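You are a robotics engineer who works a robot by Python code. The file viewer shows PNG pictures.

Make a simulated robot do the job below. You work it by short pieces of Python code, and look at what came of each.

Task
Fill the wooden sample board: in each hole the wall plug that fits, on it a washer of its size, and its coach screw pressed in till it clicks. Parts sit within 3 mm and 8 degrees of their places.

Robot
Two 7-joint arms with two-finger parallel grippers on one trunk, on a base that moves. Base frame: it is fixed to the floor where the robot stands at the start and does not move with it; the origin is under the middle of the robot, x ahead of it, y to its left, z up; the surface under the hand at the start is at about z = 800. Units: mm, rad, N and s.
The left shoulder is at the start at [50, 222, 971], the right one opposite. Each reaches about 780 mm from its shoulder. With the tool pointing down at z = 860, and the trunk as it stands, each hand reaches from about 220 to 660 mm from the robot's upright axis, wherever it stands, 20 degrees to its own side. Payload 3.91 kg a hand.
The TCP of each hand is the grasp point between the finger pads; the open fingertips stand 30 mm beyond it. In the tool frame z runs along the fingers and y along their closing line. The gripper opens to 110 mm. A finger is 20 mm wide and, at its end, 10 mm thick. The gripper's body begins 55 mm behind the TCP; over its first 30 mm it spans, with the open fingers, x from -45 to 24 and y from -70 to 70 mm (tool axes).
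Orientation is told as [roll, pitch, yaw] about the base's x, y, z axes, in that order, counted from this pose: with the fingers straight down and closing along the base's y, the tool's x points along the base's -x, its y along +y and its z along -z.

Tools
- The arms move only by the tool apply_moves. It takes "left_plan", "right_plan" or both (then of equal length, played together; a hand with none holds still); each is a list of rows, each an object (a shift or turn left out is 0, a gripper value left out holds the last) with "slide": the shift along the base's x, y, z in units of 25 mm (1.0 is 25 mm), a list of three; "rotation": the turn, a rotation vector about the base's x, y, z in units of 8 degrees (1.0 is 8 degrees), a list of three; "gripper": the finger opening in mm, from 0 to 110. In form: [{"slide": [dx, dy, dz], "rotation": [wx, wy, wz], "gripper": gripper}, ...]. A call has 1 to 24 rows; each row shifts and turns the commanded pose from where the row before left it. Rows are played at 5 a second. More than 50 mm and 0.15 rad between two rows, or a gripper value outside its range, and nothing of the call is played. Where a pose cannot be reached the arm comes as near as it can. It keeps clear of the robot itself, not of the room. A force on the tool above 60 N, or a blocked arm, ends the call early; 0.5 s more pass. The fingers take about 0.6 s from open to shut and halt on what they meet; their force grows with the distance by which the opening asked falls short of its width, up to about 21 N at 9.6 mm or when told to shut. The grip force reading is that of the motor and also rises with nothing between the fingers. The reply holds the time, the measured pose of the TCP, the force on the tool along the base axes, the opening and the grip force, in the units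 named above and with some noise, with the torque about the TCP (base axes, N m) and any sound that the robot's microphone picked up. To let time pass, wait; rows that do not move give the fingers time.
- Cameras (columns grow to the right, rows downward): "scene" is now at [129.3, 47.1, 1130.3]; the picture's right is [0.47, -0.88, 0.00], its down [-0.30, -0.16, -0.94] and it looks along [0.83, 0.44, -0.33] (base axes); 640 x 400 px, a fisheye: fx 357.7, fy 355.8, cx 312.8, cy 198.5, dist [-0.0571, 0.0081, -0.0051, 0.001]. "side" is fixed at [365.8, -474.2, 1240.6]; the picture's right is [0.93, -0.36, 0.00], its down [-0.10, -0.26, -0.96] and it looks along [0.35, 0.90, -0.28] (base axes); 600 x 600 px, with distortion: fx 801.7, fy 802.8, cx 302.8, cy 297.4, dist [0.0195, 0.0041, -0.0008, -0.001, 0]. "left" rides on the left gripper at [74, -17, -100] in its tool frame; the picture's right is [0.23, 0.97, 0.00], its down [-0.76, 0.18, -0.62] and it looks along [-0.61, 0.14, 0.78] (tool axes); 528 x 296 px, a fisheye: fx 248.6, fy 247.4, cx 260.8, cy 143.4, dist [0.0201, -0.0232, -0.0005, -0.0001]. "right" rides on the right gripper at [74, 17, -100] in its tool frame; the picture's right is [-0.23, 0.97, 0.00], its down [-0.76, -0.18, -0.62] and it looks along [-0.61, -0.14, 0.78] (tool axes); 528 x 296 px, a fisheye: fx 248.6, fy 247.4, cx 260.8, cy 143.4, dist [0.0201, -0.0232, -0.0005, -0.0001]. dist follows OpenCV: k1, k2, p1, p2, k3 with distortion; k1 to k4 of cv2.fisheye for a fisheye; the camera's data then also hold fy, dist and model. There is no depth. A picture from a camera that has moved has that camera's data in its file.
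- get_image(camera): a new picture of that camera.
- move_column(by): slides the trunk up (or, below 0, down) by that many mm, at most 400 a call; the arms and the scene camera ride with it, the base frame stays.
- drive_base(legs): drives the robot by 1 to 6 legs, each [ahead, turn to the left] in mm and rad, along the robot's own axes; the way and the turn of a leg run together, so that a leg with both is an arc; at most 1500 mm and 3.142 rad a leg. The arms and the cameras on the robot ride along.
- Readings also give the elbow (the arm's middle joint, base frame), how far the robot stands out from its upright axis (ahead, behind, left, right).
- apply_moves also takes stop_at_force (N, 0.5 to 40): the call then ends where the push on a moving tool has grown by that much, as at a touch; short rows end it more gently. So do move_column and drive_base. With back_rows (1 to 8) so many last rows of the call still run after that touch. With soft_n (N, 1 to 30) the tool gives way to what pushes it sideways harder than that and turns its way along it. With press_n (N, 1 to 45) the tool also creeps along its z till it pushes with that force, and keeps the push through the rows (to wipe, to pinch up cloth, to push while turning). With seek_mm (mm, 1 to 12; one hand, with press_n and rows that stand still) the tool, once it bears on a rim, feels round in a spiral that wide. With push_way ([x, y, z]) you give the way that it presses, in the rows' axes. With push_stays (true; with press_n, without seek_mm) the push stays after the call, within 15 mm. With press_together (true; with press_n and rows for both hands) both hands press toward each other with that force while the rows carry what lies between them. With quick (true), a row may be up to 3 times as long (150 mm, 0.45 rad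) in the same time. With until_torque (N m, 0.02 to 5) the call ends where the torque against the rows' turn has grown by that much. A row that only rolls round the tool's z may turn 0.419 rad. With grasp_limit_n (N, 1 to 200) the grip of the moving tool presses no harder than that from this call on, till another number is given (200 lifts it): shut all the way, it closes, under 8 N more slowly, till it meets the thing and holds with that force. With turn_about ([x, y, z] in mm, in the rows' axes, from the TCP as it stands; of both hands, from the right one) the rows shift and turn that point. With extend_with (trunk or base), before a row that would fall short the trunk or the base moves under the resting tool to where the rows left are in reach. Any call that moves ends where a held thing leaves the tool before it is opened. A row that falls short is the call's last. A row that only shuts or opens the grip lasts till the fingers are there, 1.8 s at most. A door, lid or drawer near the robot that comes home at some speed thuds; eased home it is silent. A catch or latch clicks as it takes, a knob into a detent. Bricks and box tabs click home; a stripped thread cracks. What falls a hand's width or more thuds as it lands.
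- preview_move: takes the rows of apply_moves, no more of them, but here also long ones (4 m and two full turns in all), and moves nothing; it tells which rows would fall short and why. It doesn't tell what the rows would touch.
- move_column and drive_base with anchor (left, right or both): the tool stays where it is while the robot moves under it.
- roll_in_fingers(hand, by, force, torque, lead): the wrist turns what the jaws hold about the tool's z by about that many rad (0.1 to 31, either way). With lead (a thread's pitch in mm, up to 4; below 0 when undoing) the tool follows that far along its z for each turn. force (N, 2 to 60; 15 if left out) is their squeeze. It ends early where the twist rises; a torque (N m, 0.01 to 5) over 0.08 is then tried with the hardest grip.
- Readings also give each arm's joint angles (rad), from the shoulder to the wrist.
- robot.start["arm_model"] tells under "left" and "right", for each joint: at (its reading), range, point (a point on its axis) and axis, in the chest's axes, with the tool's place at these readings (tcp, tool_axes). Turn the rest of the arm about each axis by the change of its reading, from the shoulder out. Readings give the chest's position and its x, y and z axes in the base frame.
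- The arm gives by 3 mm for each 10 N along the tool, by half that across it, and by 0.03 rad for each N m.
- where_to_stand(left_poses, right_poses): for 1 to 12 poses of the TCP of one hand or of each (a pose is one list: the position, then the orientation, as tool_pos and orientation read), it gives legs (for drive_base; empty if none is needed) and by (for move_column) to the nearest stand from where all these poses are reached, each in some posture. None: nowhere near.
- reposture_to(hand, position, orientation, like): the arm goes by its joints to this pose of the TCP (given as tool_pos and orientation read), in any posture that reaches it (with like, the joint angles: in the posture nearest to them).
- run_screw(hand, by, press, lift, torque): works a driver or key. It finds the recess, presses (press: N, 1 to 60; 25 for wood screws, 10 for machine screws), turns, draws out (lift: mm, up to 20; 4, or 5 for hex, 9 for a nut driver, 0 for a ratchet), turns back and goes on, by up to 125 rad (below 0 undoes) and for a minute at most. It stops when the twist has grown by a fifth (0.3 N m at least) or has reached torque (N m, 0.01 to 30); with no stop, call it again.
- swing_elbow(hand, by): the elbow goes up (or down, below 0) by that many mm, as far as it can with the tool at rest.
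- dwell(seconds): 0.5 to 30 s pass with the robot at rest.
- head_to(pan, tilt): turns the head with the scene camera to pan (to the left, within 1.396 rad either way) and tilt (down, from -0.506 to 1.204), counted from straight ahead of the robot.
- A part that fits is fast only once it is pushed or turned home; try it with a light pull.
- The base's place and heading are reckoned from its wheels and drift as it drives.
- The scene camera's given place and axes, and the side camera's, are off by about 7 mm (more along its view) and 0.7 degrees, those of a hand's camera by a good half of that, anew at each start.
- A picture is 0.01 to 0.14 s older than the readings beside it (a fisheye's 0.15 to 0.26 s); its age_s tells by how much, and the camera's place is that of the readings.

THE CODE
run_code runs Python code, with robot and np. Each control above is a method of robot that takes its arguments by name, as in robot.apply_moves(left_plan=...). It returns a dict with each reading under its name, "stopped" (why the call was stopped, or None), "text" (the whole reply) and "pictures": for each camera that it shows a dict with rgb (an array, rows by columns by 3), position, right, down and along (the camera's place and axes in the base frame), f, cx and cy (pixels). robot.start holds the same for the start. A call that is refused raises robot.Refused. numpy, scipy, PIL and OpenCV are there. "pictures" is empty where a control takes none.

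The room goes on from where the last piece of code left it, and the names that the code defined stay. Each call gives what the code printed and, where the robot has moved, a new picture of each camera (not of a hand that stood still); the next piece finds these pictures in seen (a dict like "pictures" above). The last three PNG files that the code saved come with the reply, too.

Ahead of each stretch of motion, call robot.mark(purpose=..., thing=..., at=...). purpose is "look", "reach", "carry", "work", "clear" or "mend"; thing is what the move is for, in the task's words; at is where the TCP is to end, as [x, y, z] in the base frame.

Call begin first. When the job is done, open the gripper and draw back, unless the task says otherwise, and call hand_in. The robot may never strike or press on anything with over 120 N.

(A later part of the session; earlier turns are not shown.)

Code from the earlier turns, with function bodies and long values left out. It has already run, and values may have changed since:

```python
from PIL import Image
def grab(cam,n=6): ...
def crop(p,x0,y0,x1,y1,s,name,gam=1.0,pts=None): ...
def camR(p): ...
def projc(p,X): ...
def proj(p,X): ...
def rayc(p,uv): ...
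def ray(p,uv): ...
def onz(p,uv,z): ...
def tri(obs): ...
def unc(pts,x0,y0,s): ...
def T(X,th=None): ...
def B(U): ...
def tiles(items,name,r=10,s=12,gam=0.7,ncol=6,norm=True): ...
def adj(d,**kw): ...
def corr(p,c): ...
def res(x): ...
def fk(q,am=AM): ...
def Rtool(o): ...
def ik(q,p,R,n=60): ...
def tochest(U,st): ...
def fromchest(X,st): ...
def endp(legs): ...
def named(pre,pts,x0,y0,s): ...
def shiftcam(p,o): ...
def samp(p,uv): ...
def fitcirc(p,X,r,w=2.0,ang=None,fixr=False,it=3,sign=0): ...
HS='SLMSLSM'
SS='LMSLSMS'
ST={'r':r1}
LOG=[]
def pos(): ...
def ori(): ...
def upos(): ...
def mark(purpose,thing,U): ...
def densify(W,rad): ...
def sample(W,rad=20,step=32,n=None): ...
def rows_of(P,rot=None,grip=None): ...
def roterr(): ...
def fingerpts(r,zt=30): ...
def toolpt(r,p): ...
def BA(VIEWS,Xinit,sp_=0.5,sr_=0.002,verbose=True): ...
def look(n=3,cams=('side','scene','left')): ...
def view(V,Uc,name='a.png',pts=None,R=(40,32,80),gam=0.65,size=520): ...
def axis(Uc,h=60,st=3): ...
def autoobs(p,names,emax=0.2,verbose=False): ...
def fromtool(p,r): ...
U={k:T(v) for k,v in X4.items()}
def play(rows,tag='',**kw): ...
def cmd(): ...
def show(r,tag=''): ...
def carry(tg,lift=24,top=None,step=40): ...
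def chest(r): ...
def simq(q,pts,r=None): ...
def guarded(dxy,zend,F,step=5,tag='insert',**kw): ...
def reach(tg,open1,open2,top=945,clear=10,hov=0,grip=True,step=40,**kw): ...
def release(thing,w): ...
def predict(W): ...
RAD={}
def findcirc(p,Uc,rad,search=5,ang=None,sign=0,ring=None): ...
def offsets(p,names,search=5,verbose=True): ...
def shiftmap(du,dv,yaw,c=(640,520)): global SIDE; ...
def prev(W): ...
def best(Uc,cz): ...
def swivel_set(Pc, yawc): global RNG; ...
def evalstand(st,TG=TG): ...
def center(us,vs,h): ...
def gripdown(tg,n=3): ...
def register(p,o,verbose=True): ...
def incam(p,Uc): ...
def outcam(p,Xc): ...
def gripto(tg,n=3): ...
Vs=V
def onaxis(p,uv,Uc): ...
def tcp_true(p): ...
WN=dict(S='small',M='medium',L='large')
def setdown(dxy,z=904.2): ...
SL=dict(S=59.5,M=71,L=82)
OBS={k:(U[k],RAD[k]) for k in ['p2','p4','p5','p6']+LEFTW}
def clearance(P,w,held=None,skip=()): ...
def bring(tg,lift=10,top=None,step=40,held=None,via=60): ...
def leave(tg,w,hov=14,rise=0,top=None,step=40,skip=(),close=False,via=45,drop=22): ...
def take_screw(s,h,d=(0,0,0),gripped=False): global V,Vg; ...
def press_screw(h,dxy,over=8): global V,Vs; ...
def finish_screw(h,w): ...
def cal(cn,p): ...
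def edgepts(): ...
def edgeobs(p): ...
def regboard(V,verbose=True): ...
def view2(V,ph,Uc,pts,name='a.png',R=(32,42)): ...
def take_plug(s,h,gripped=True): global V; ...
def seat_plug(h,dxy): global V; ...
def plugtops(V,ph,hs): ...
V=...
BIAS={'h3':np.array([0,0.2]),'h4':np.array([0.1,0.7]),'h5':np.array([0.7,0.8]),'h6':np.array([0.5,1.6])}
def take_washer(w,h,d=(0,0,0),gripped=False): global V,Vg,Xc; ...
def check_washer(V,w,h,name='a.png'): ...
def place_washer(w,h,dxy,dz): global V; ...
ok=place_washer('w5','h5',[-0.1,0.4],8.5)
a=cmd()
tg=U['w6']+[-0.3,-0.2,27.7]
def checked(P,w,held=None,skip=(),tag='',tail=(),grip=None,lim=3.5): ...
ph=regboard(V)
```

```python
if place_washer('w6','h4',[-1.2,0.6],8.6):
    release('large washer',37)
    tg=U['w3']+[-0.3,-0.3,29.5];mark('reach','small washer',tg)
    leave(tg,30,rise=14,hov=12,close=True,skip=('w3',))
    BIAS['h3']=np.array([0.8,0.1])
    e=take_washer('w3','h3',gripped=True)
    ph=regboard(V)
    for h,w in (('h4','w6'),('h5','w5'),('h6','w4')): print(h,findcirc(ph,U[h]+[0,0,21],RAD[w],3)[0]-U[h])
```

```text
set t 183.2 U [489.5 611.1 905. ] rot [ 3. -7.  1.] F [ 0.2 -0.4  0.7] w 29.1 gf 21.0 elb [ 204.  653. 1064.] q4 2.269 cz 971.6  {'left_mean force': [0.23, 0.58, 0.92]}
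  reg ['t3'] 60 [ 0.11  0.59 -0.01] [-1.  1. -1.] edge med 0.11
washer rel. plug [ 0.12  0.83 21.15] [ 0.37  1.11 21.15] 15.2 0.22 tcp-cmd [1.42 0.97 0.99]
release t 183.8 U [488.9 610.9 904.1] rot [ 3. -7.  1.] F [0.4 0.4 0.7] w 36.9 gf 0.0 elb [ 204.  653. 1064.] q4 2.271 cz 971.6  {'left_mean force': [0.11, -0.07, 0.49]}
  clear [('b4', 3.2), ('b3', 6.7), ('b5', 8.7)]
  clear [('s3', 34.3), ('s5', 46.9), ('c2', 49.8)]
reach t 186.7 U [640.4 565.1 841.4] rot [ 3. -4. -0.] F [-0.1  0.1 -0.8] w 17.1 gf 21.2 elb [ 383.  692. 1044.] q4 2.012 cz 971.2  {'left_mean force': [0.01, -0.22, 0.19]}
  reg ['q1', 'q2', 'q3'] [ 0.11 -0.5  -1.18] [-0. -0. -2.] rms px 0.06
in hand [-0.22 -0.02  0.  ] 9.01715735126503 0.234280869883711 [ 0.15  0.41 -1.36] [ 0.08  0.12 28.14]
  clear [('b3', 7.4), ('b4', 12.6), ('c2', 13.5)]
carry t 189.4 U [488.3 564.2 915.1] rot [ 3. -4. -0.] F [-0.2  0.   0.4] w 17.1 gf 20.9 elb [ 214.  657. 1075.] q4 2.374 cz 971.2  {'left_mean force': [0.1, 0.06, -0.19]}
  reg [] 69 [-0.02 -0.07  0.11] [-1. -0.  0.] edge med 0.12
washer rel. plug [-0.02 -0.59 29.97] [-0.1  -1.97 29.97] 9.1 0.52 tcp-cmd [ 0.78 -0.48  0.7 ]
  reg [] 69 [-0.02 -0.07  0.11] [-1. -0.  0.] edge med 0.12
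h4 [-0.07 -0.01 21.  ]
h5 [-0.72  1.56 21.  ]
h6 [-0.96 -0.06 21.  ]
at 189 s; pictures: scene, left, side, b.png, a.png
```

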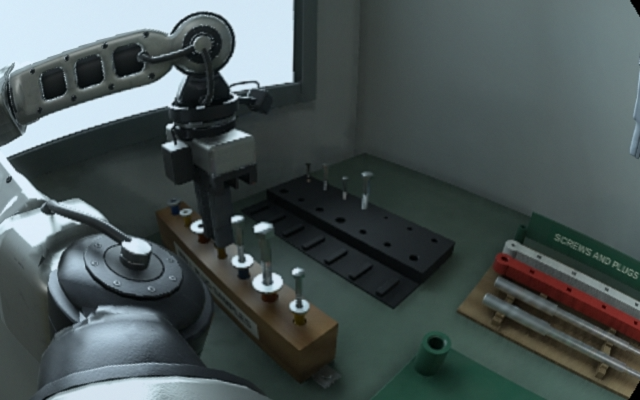

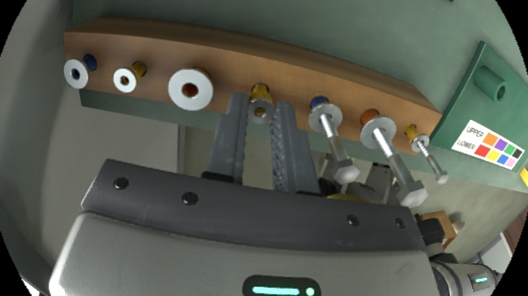

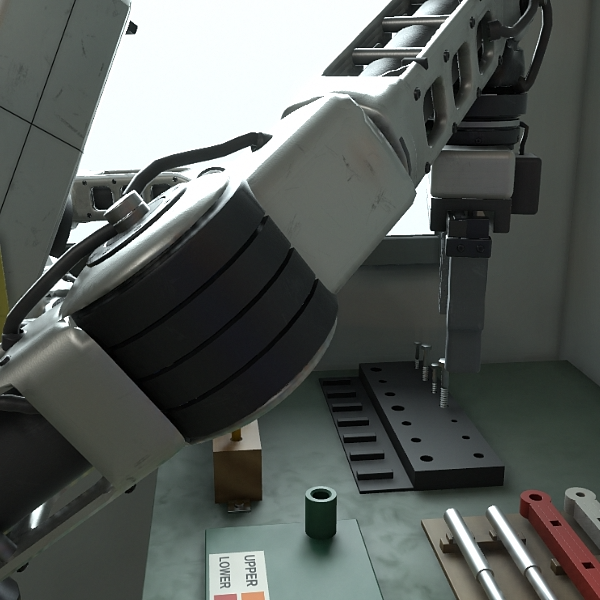

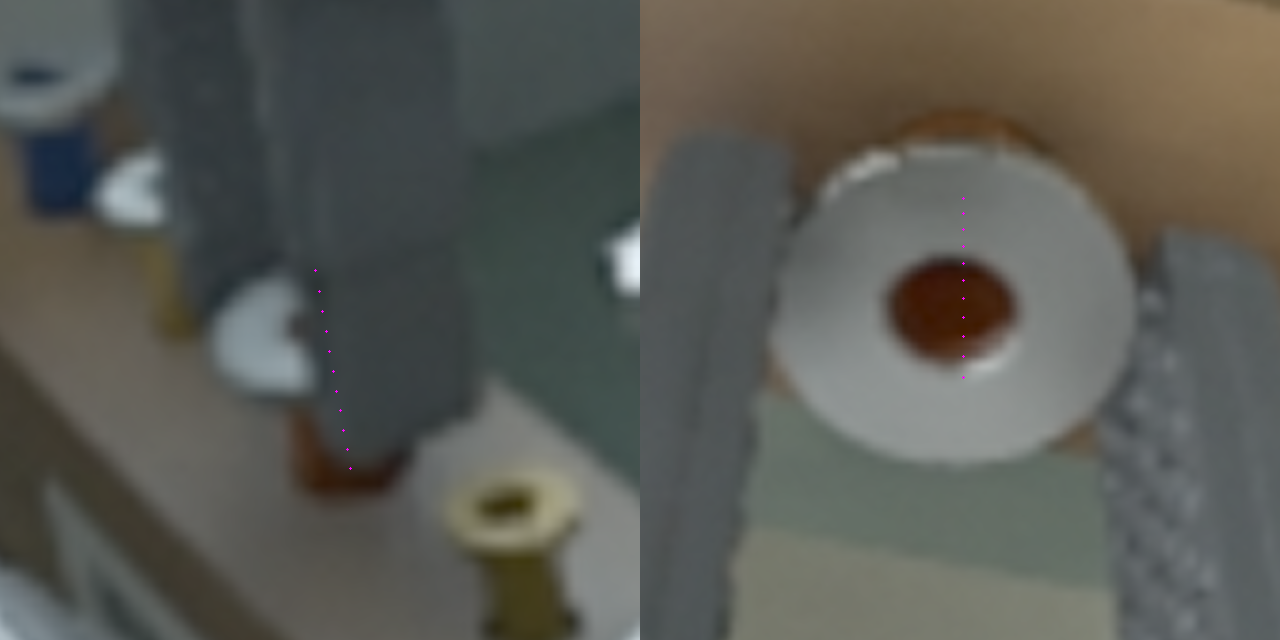

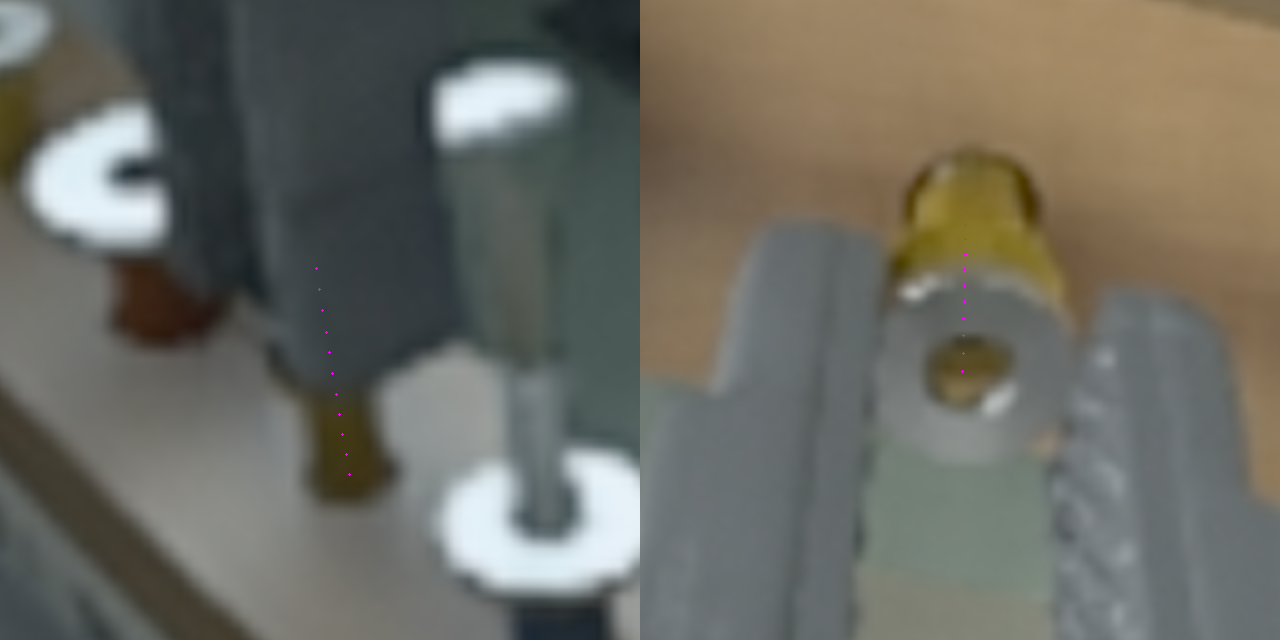

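```python
WO={'h3':np.array([-0.4,-0.6]),'h4':np.array([-0.1,-0.1]),'h5':np.array([-0.6,0.9]),'h6':np.array([-0.6,0.])}
BIAS.update(h3=np.array([0.5,0]),h4=np.array([0.8,0.5]))
def take_screw(s,h):
    global V
    sz=SS[int(s[1])];assert sz==HS[int(h[1])];r=ST['r'];OBS.pop(s,None)
    if abs(r['left_grip_width']-dict(S=10.3,M=13.8,L=18.3)[sz])>2.2: print('BAD GRIP');V=look(2);view(V,U[s],R=(30,30,50));return
    tg=np.r_[U[h][:2]+WO[h]+[0.5,0]-BIAS[h],878+SL[sz]+24+6]
    mark('carry',WN[sz]+' coach screw',tg-[0,0,25]);bring(tg,lift=24,top=tg[2]+5,held=(5,SL[sz]+24))
    V=look(5,('scene','left'));ph=regboard(V);print('tcp-cmd',tcp_true(ph)-cmd())
    c=findcirc(ph,U[h]+[0,0,21],dict(S=9.1,M=12.1,L=15.1)[sz],3)[0];print('washer',c-U[h])
    view({'scene':V['scene'],'left':ph},c+[0,0,15],'a.png',axis(c,71,5),R=(0,24,32),size=700,gam=0.55)
if place_washer('w3','h3',[0,0],8.3):
    release('small washer',27)
    tg=U['s4']+[0,-0.6,24];mark('reach','small coach screw',tg)
    leave(tg,None,rise=14,top=935,hov=14,close=True,skip=('s4',))
    take_screw('s4','h3')
```

```text
set t 190.6 U [486.6 563.4 907.2] rot [ 3. -4. -0.] F [-0.3  0.5  0.9] w 17.1 gf 21.0 elb [ 214.  657. 1073.] q4 2.389 cz 971.2  {'left_mean force': [-0.18, 0.43, 1.1]}
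  reg [] 68 [1.9  0.7  0.21] [-1. -0.  1.] edge med 0.10
washer rel. plug [ 0.3  -0.66 22.14] [ 0.74 -0.8  22.14] 9.22 0.22 tcp-cmd [ 1.09 -0.56  1.18]
release t 191.2 U [487.5 563.1 907.2] rot [ 3. -4. -0.] F [-0.1  0.4 -1.1] w 27.2 gf 0.1 elb [ 214.  657. 1073.] q4 2.393 cz 971.2  {'left_mean force': [0.03, 0.31, 0.34]}
  clear [('b3', 4.0), ('s3', 6.4), ('b4', 7.6)]
reach t 194.7 U [759.2 610.3 882.5] rot [-0. -6. -3.] F [-0.5  0.2 -0.3] w 10.4 gf 20.8 elb [ 474.  639. 1095.] q4 1.367 cz 971.0  {'left_mean force': [0.09, -0.1, 0.19]}
  clear [('b3', 5.9), ('s3', 14.8), ('s5', 17.1)]
carry t 198.0 U [488.7 564.6 967.3] rot [-0. -6. -5.] F [-0.7  0.3 -0.2] w 10.4 gf 20.8 elb [ 224.  659. 1078.] q4 2.253 cz 970.6  {'left_mean force': [0.01, -0.28, -0.16]}
  reg [] 70 [ 0.02 -0.68  0.64] [0. 2. 0.] edge med 0.10
tcp-cmd [ 0.34 -0.42  0.55]
washer [-0.51 -0.05 21.  ]
at 198 s; pictures: scene, left, side, b.png, a.png
```

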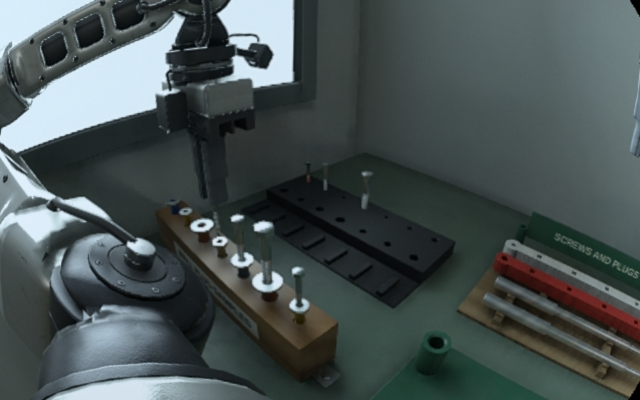

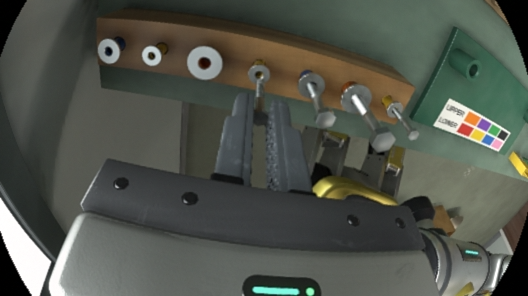

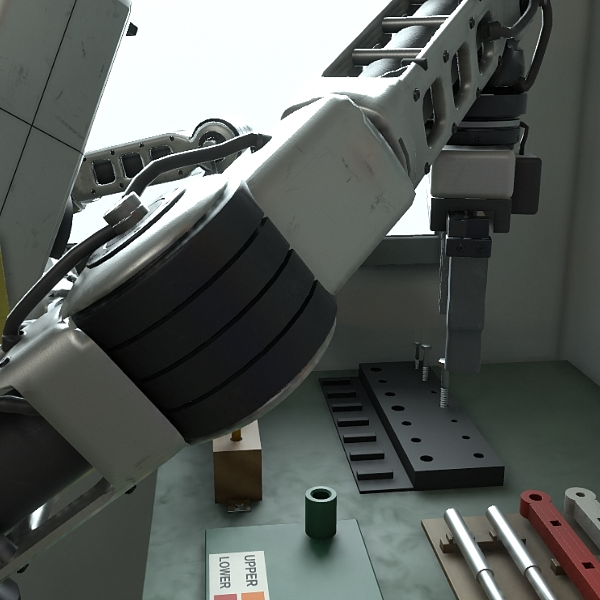

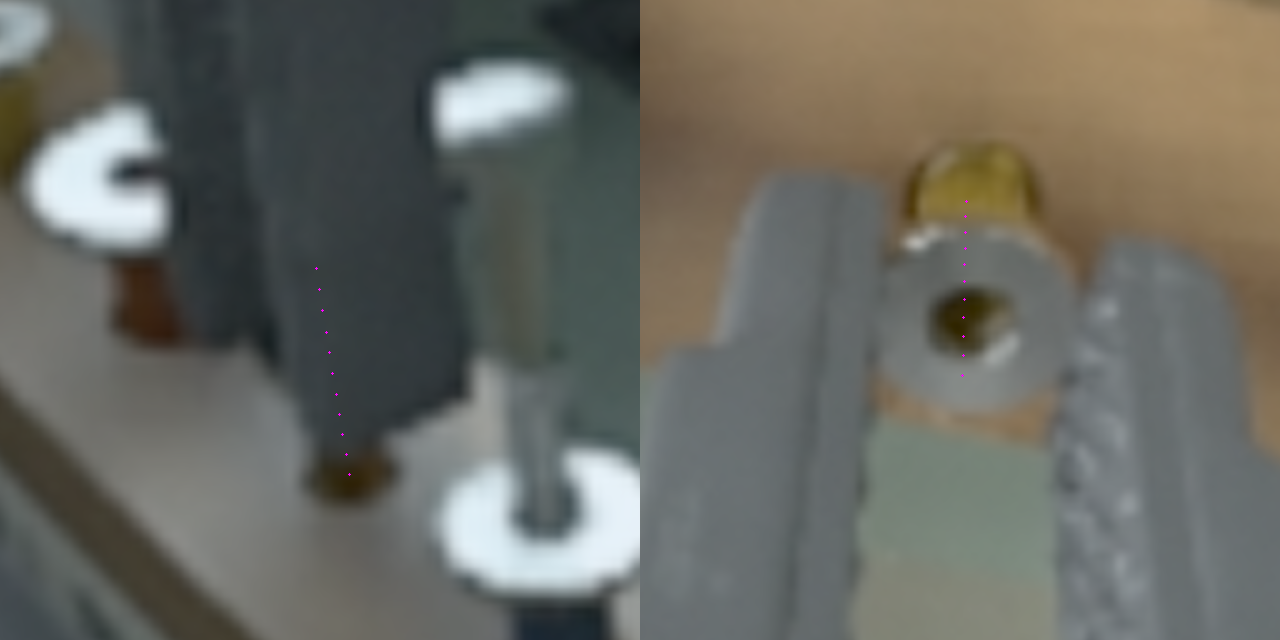

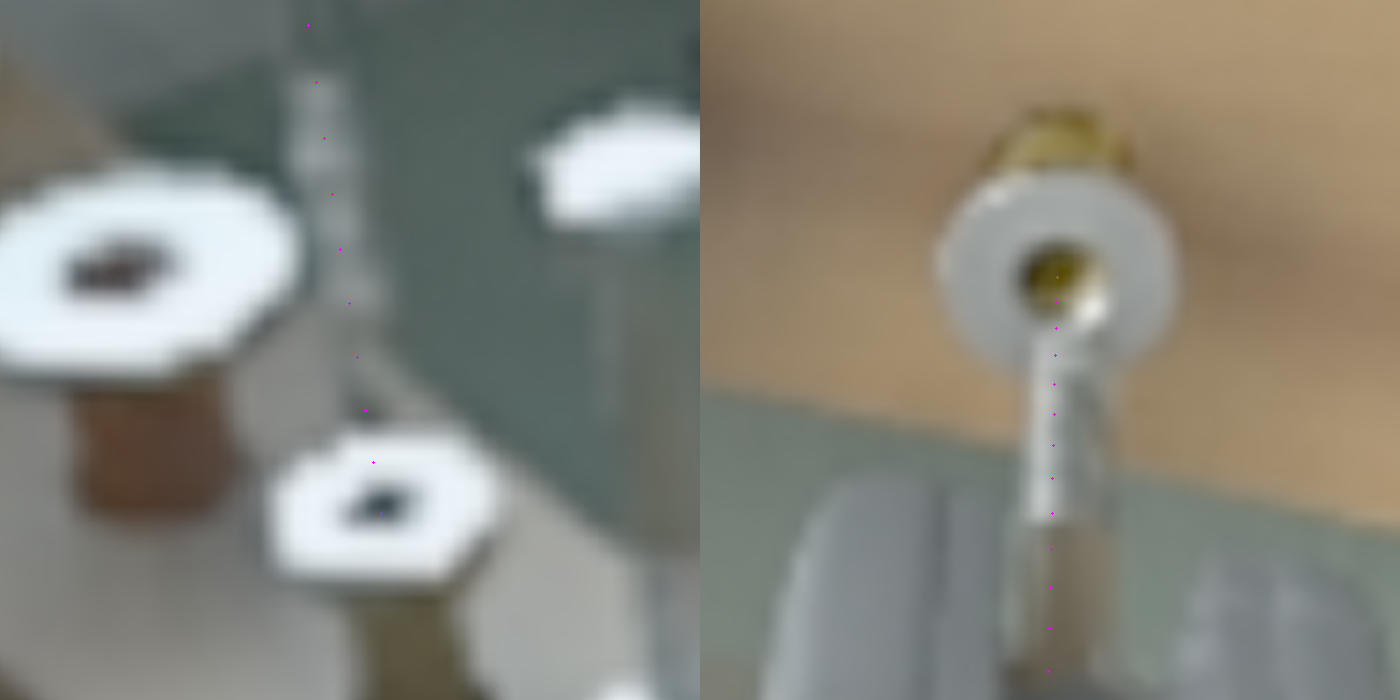

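```python
def press_screw(h,dxy,over=8):
    global V,Vs
    sz=HS[int(h[1])];nm=WN[sz]+' coach screw';seat=878+SL[sz]-19+24
    mark('work',nm,np.r_[cmd()[:2]+dxy,seat])
    a=cmd();b=a+[dxy[0],dxy[1],-3];e=np.r_[b[:2],seat-over];n=int(np.ceil((b[2]-e[2])/4.5))
    r=play(rows_of(np.r_[[a],np.linspace(b,e,n+1)])+[{},{}],'press',stop_at_force=22)
    if r['stopped']: ST['cmd']=np.r_[e[:2],upos()[2]]
    vw=lambda V,ph:view({'scene':V['scene'],'left':ph},U[h]+[0,0,26],None,axis(U[h]+[0,0,21],71,5),R=(0,30,45),size=520,gam=0.55)
    Vs=look(2,('scene','left'));ph=regboard(Vs);z=tcp_true(ph)[2];print('true z',z,'cmd',cmd());i1=vw(Vs,ph)
    if r.get('heard'):
        a=cmd();z=0.5*(z+upos()[2])-0.7;ST['seat']=z;e=np.r_[a[:2],z+3]
        mark('work',nm,e);play(rows_of(sample([a,e],n=3))+[{},{}],'pull')
        V=look(2,('scene','left'));i1=np.vstack([i1,vw(V,regboard(V))])
    Image.fromarray(i1).save('a.png')
press_screw('h3',[0.5,1.0])
```

```text
press t 200.2 U [488.9 564.2 939.2] rot [ 1. -8. -3.] F [-0.6 -0.1 11.8] w 10.4 gf 20.7 elb [ 220.  660. 1073.] q4 2.32 cz 970.7  {'left_mean force': [-0.34, -0.08, 10.72], 'heard': 'snap'}
  reg [] 67 [0.47 0.5  0.45] [ 0. -0.  0.] edge med 0.12
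true z 939.6185621070647 cmd [488.7  565.39 934.5 ]
pull t 201.3 U [489.2 564.9 942.9] rot [-1. -6. -3.] F [-0.2 -0.6  0. ] w 10.4 gf 20.8 elb [ 224.  658. 1073.] q4 2.309 cz 970.6  {'left_mean force': [0.16, -0.2, 0.05]}
  reg [] 67 [-0.29  0.4  -0.68] [ 0. -0. -0.] edge med 0.10
at 201 s; pictures: scene, left, side, a.png
```

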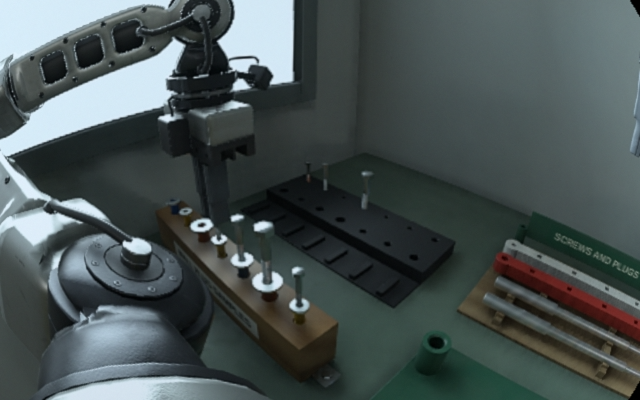

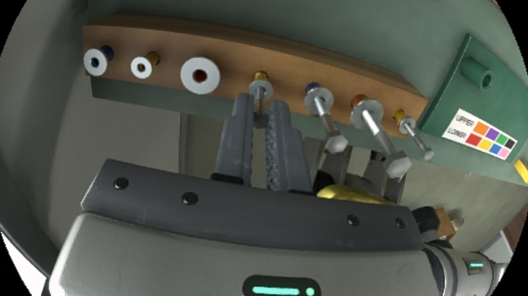

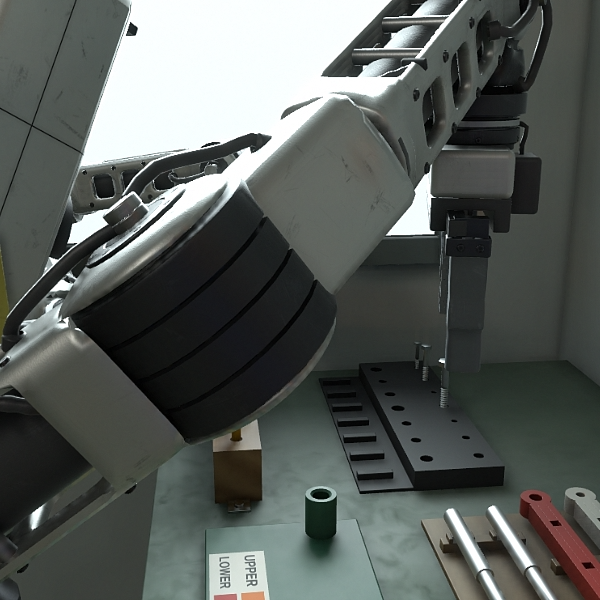

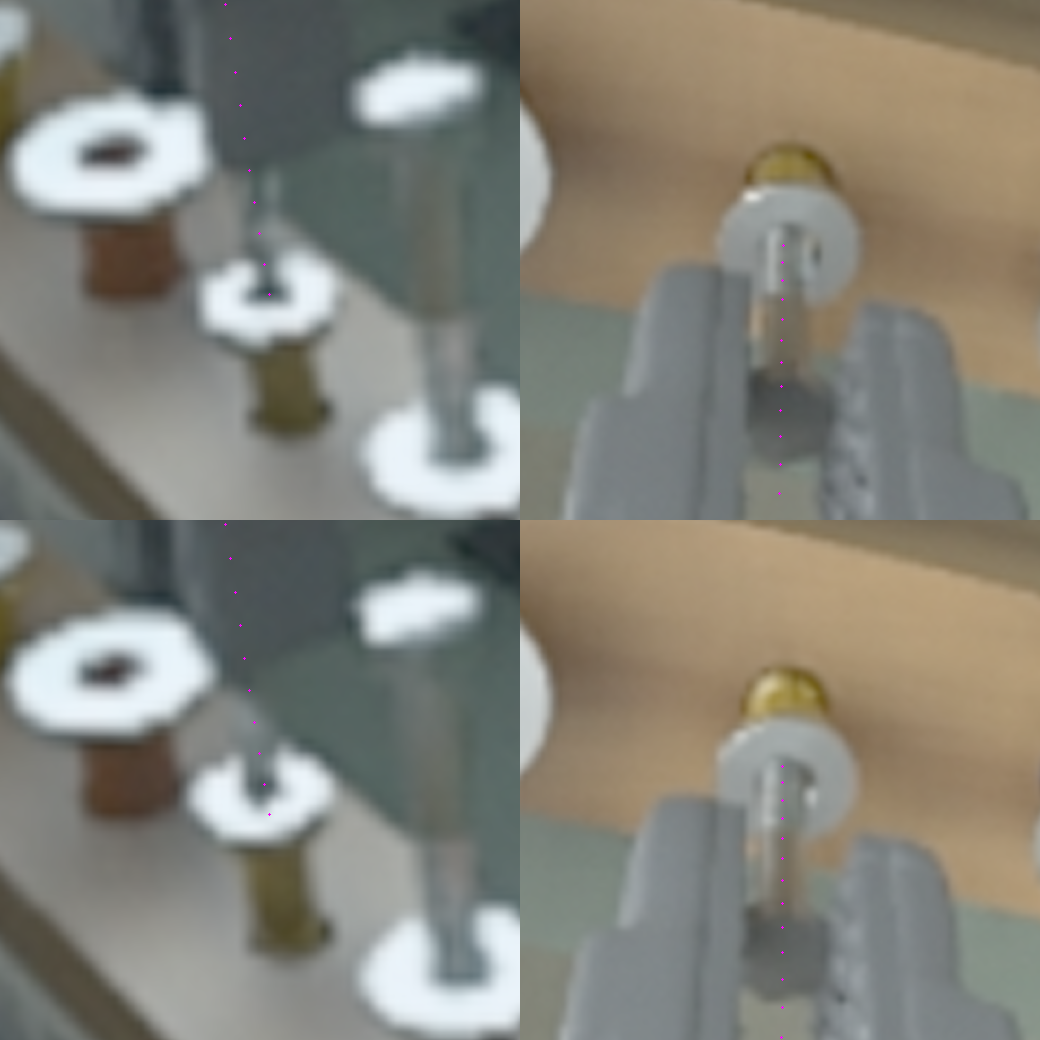

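```python
finish_screw('h3',28)
tg=U['s3']+[0,-0.3,24];mark('reach','large coach screw',tg)
leave(tg,35,top=950,hov=14,close=True,skip=('s3',))
take_screw('s3','h4');print(ST['r']['left_joint angles'])
```

```text
reseat t 202.1 U [488.8 564.7 939.8] rot [ 1. -6. -3.] F [-0.6 -0.1  2.5] w 10.4 gf 21.0 elb [ 224.  658. 1073.] q4 2.318 cz 970.7  
release t 203.1 U [489.3 564.9 938. ] rot [ 1. -6. -3.] F [ 0.8 -0.4  0. ] w 28.5 gf 0.0 elb [ 220.  659. 1072.] q4 2.321 cz 970.6  {'left_mean force': [-0.09, 0.03, 1.69]}
  clear [('c3', 7.4), ('c2', 8.6), ('b3', 27.9)]
  clear [('s5', 51.1), ('c1', 64.2), ('c2', 72.1)]
reach t 206.4 U [759.1 564.1 907. ] rot [ 1. -6. -4.] F [ 0.1 -0.2  0.5] w 18.5 gf 21.5 elb [ 477.  623. 1114.] q4 1.436 cz 971.3  {'left_mean force': [0.02, -0.1, -0.09]}
  clear [('b4', 5.9), ('board', 27.0), ('b3', 31.1)]
carry t 209.7 U [487.2 610.1 989.1] rot [ 1. -6. -4.] F [ 0.5  0.8 -0.7] w 18.5 gf 21.0 elb [ 216.  647. 1092.] q4 2.087 cz 971.0  {'left_mean force': [-0.68, -0.19, -1.22]}
  reg [] 75 [ 1.69 -0.07  1.8 ] [-2. -0. -0.] edge med 0.12
tcp-cmd [ 0.54 -0.34  0.91]
washer [-0.08 -0.   21.  ]
[1.054, 2.41, -0.616, 2.087, -0.932, 1.84, 0.194]
at 210 s; pictures: scene, left, side, a.png
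```

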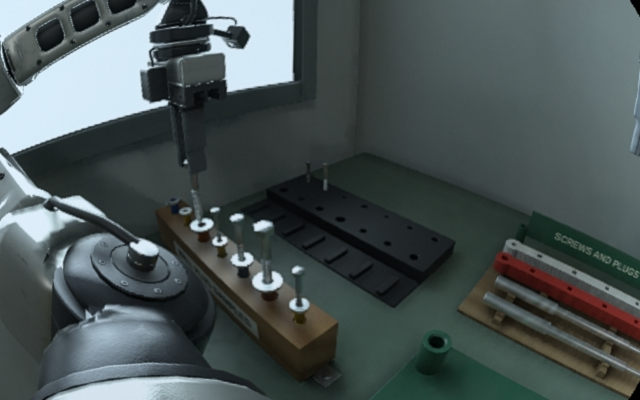

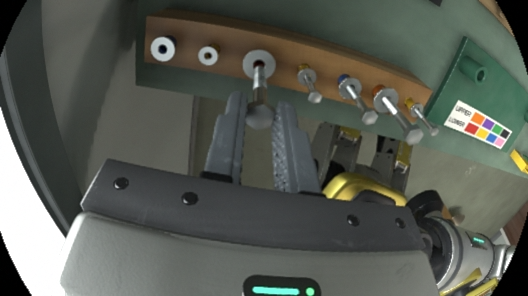

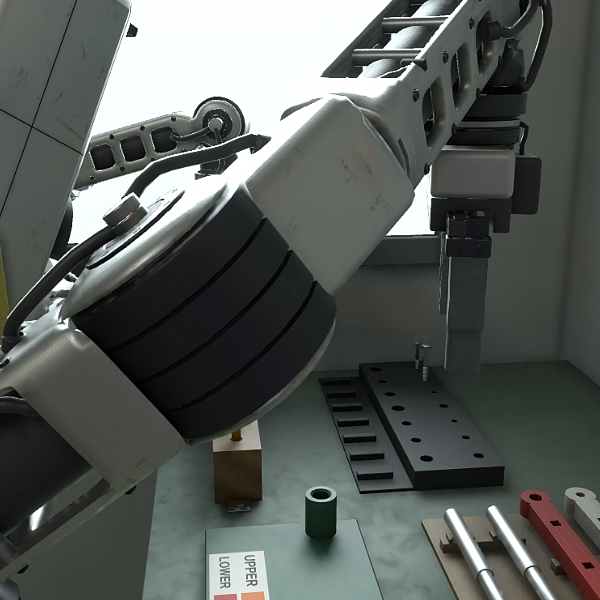

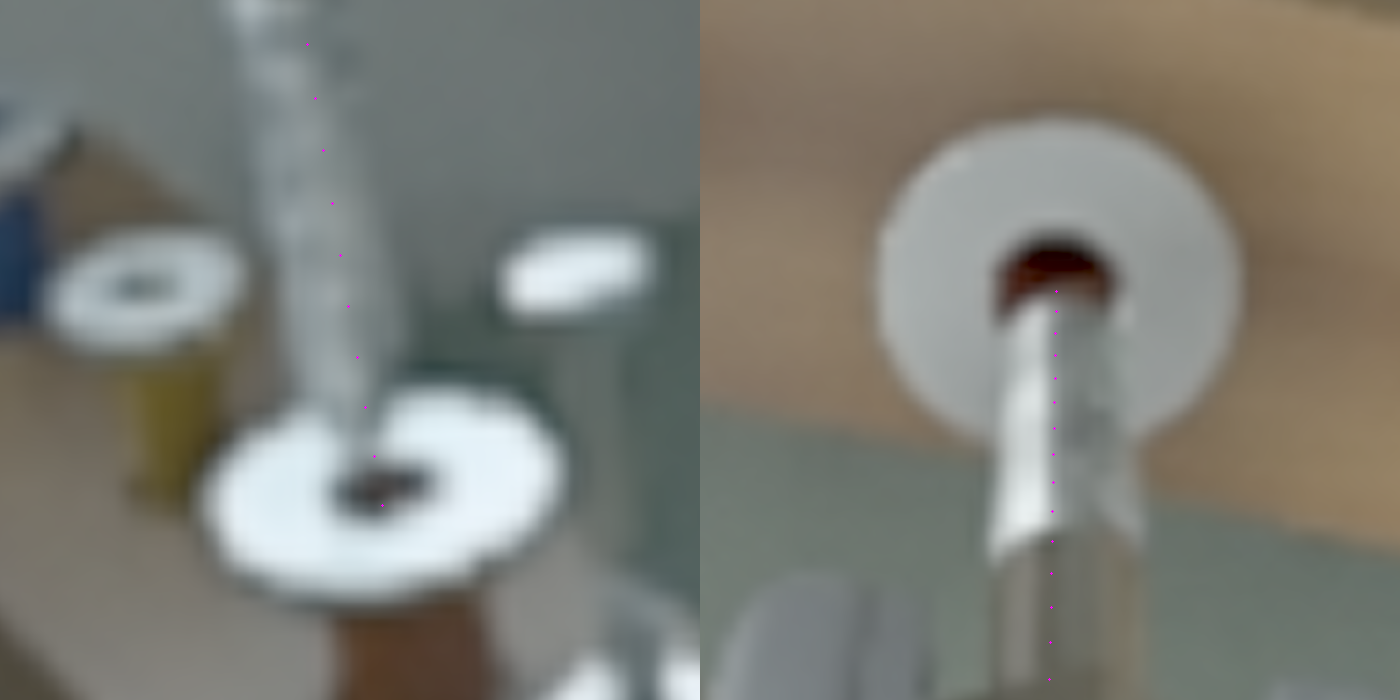

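```python
press_screw('h4',[1.1,0.6])
```

```text
press t 211.9 U [488.5 610.5 961.7] rot [  3. -10.  -3.] F [-1.5  0.5 11.5] w 18.5 gf 21.1 elb [ 211.  653. 1081.] q4 2.154 cz 971.0  {'left_mean force': [0.06, -0.26, 11.53], 'heard': 'snap'}
  reg [] 68 [0.68 0.09 0.03] [-0. -1.  0.] edge med 0.13
true z 961.6874994888472 cmd [489.51 610.78 957.  ]
pull t 213.0 U [490.7 610.3 963.7] rot [ 1. -5. -4.] F [ 0.4  0.6 -1.3] w 18.5 gf 21.2 elb [ 209.  653. 1081.] q4 2.147 cz 971.0  {'left_mean force': [0.09, -0.24, -0.67]}
  reg [] 67 [-0.35  0.57  0.06] [-1.  0.  1.] edge med 0.13
at 213 s; pictures: scene, left, side, a.png
```

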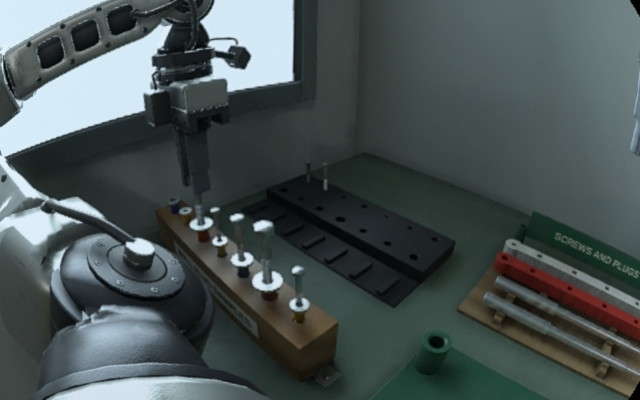

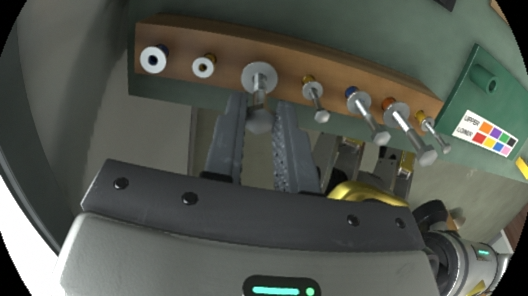

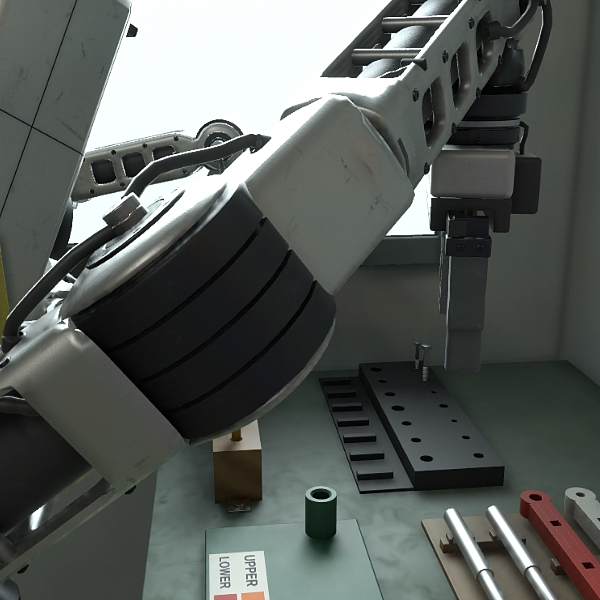

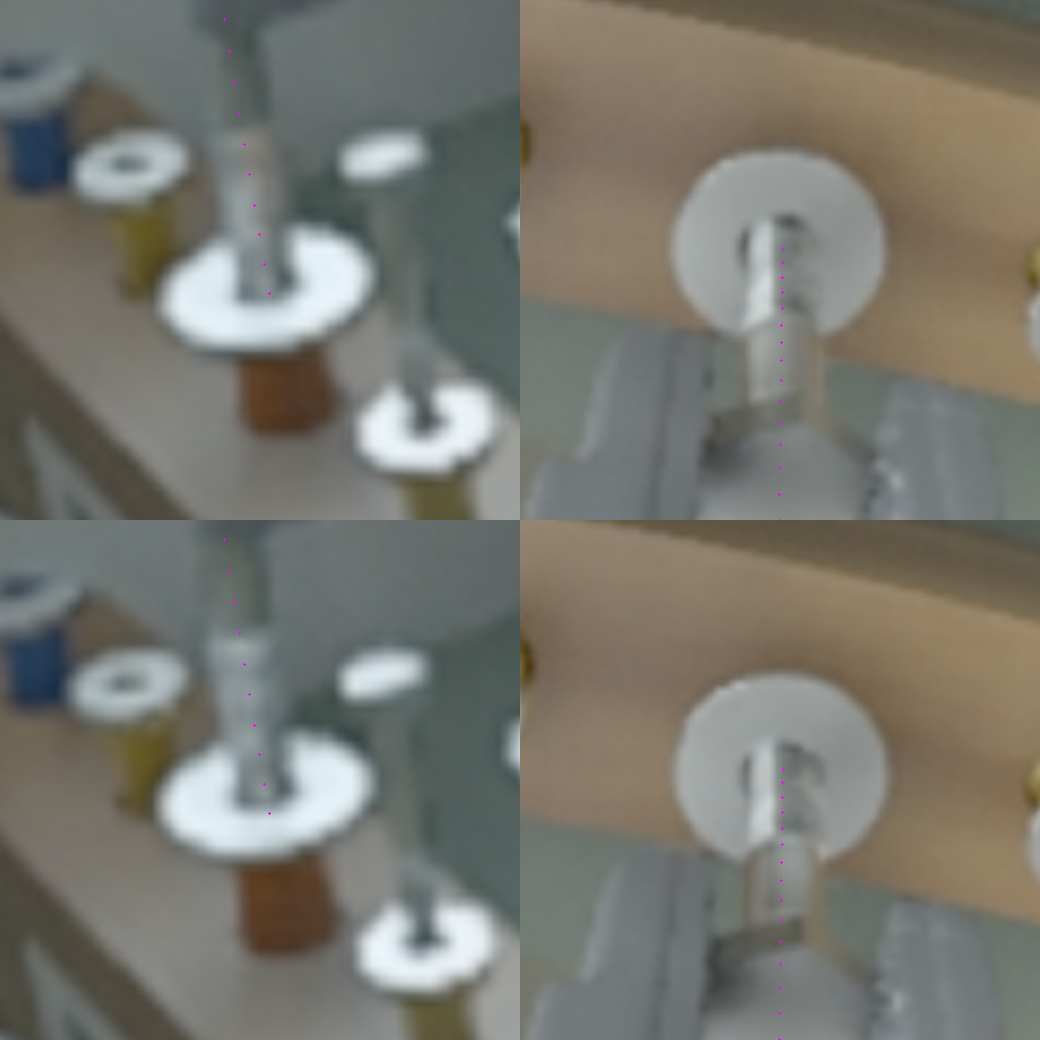

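```python
finish_screw('h4',32)
BIAS['h5']=np.array([0.4,0.3])
tg=U['s6']+[-0.2,-0.2,24];mark('reach','small coach screw',tg)
leave(tg,27,hov=14,close=True,skip=('s6',),drop=30)
take_screw('s6','h5')
```

```text
reseat t 213.6 U [491.  610.6 962.3] rot [ 2. -6. -5.] F [-0.8  1.   4.2] w 18.5 gf 21.3 elb [ 213.  651. 1078.] q4 2.152 cz 971.1  
release t 214.6 U [491.  610.5 962.4] rot [ 2. -6. -5.] F [-0.5 -0.  -0.4] w 32.3 gf 0.1 elb [ 210.  652. 1083.] q4 2.152 cz 971.0  {'left_mean force': [0.24, -0.01, 0.01]}
  clear [('c4', 5.1), ('c3', 13.1), ('b3', 50.2)]
  clear [('s5', 6.0), ('b4', 74.5), ('c4', 76.6)]
reach t 218.4 U [758.7 702.4 882.9] rot [ 1. -4. -3.] F [ 0.6 -0.2 -0.9] w 10.1 gf 20.9 elb [ 475.  641. 1082.] q4 1.058 cz 971.5  {'left_mean force': [-0.08, 0.3, -0.08]}
  clear [('b5', 6.0), ('c4', 15.7), ('s5', 17.1)]
carry t 221.7 U [488.  656.3 968.5] rot [ 1. -4. -5.] F [ 0.2  1.6 -0.2] w 10.1 gf 21.2 elb [ 206.  648. 1087.] q4 2.007 cz 971.4  {'left_mean force': [-0.22, 0.11, -0.1]}
  reg [] 70 [0.8  0.98 0.07] [-0. -0.  0.] edge med 0.14
tcp-cmd [ 0.54 -0.24  1.04]
washer [-0.66  1.51 21.  ]
at 222 s; pictures: scene, left, side, a.png
```

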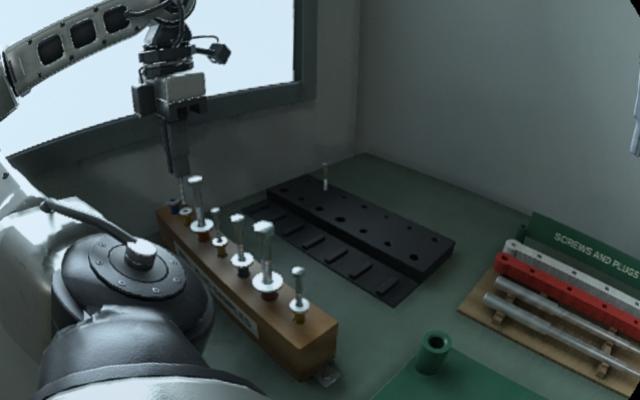

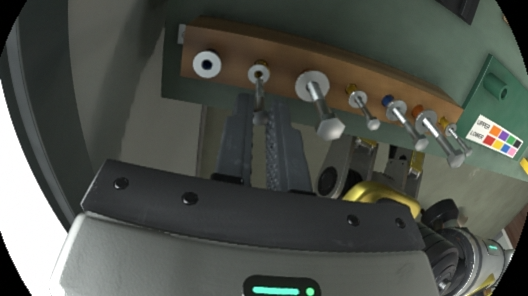

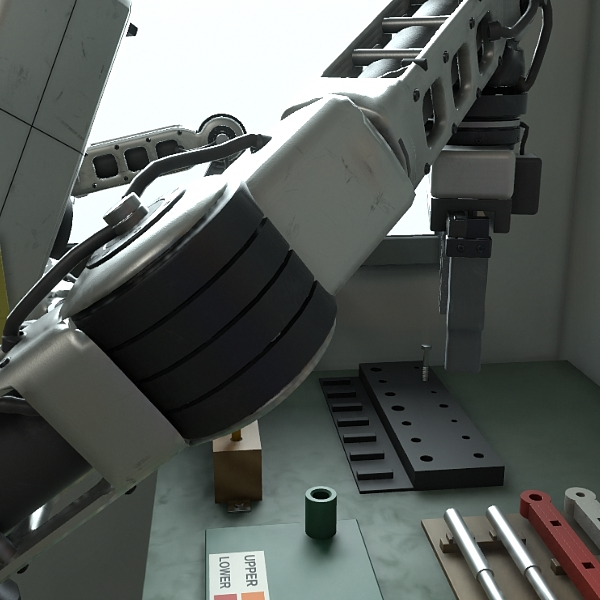

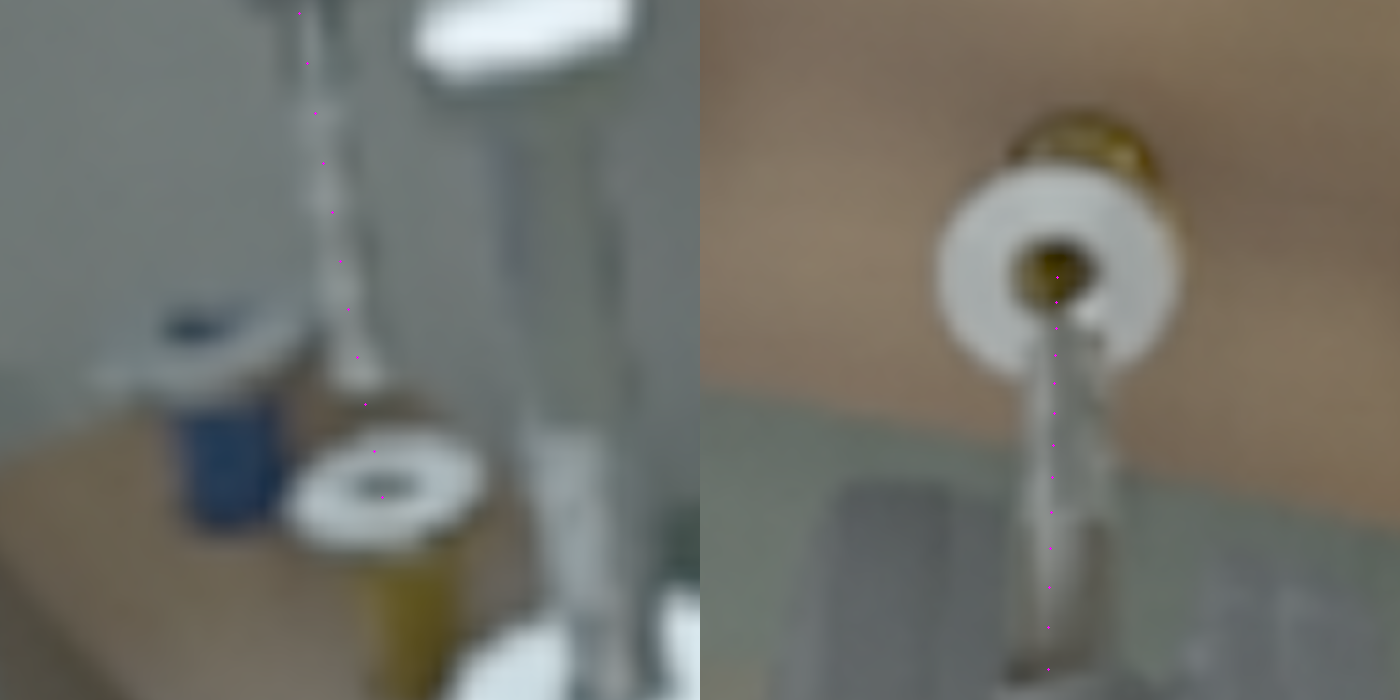

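```python
press_screw('h5',[0.6,-0.1])
```

```text
press t 223.9 U [488.4 656.9 939.5] rot [  4. -10.  -3.] F [-0.2 -0.3 11. ] w 10.1 gf 20.9 elb [ 206.  648. 1076.] q4 2.072 cz 971.4  {'left_mean force': [0.21, 0.17, 11.04], 'heard': 'snap'}
  reg [] 67 [ 1.36 -0.35  0.41] [-0.  0.  0.] edge med 0.15
true z 939.9112773540963 cmd [488.87 657.4  934.5 ]
pull t 225.0 U [487.3 656.7 942. ] rot [ 1. -3. -2.] F [ 0.4 -1.1  0.2] w 10.1 gf 21.3 elb [ 203.  650. 1078.] q4 2.065 cz 971.4  {'left_mean force': [-0.04, 0.05, -0.25]}
  reg [] 67 [2.26 0.47 0.43] [-1. -0. -2.] edge med 0.16
at 225 s; pictures: scene, left, side, a.png
```

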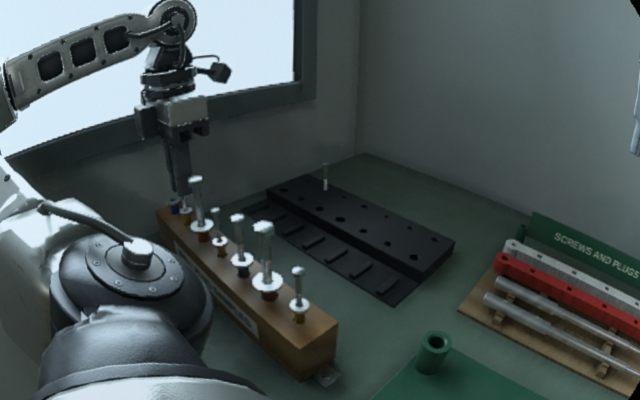

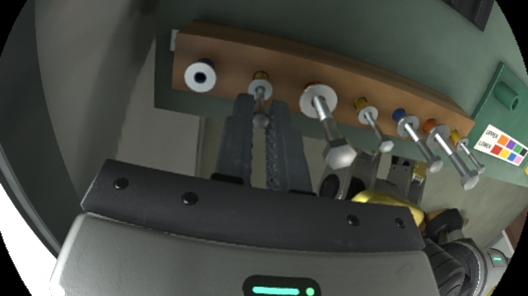

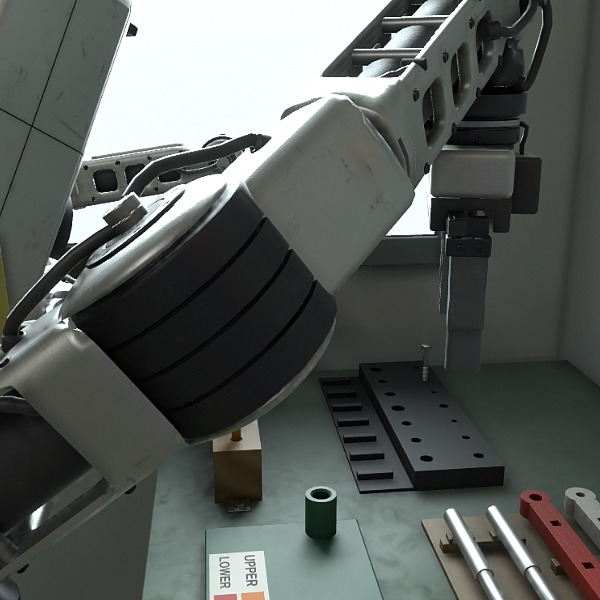

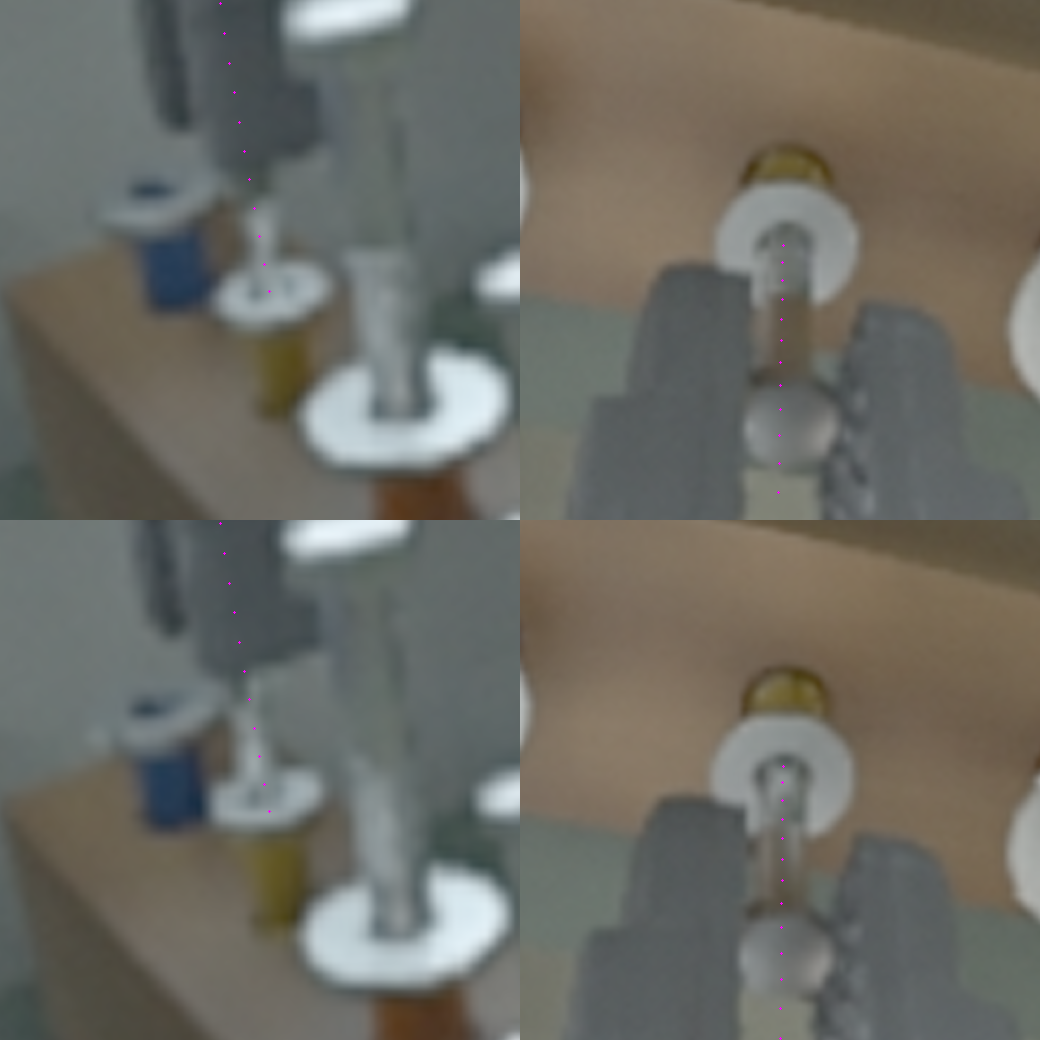

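```python
finish_screw('h5',27)
BIAS['h6']=np.array([0.5,0.6])
tg=U['s5']+[-0.2,-0.2,24];mark('reach','medium coach screw',tg)
leave(tg,31,hov=14,close=True,skip=('s5',),drop=26)
take_screw('s5','h6')
```

```text
reseat t 225.6 U [487.7 656.2 940. ] rot [ 1. -3. -2.] F [-0.6 -0.3  2.5] w 10.1 gf 20.6 elb [ 205.  647. 1082.] q4 2.068 cz 971.5  
release t 226.2 U [489.1 656.6 937.7] rot [ 1. -3. -2.] F [0.5 0.1 0.1] w 27.3 gf 0.0 elb [ 206.  648. 1077.] q4 2.072 cz 971.4  {'left_mean force': [-0.25, 0.27, 0.86]}
  clear [('c5', 6.7), ('c4', 7.0), ('b4', 28.2)]
  clear [('c4', 60.6), ('board', 79.4), ('c3', 80.7)]
reach t 229.6 U [759.3 656.9 893.9] rot [-2. -4. -4.] F [-0.8  0.9 -0.1] w 13.8 gf 20.8 elb [ 472.  642. 1091.] q4 1.215 cz 970.9  {'left_mean force': [-0.41, 0.2, -0.02]}
  clear [('b6', 6.0), ('board', 27.0), ('c5', 28.5)]
carry t 232.9 U [487.4 700.2 978.8] rot [ 2. -8. -5.] F [-0.9  0.2 -0.1] w 13.8 gf 21.2 elb [ 213.  642. 1096.] q4 1.841 cz 971.0  {'left_mean force': [0.23, 0.05, -0.02]}
  reg [] 73 [1.76 2.04 1.22] [-1. -0.  0.] edge med 0.19
tcp-cmd [ 0.93 -0.    1.02]
washer [-1.12  0.07 21.  ]
at 233 s; pictures: scene, left, side, a.png
```

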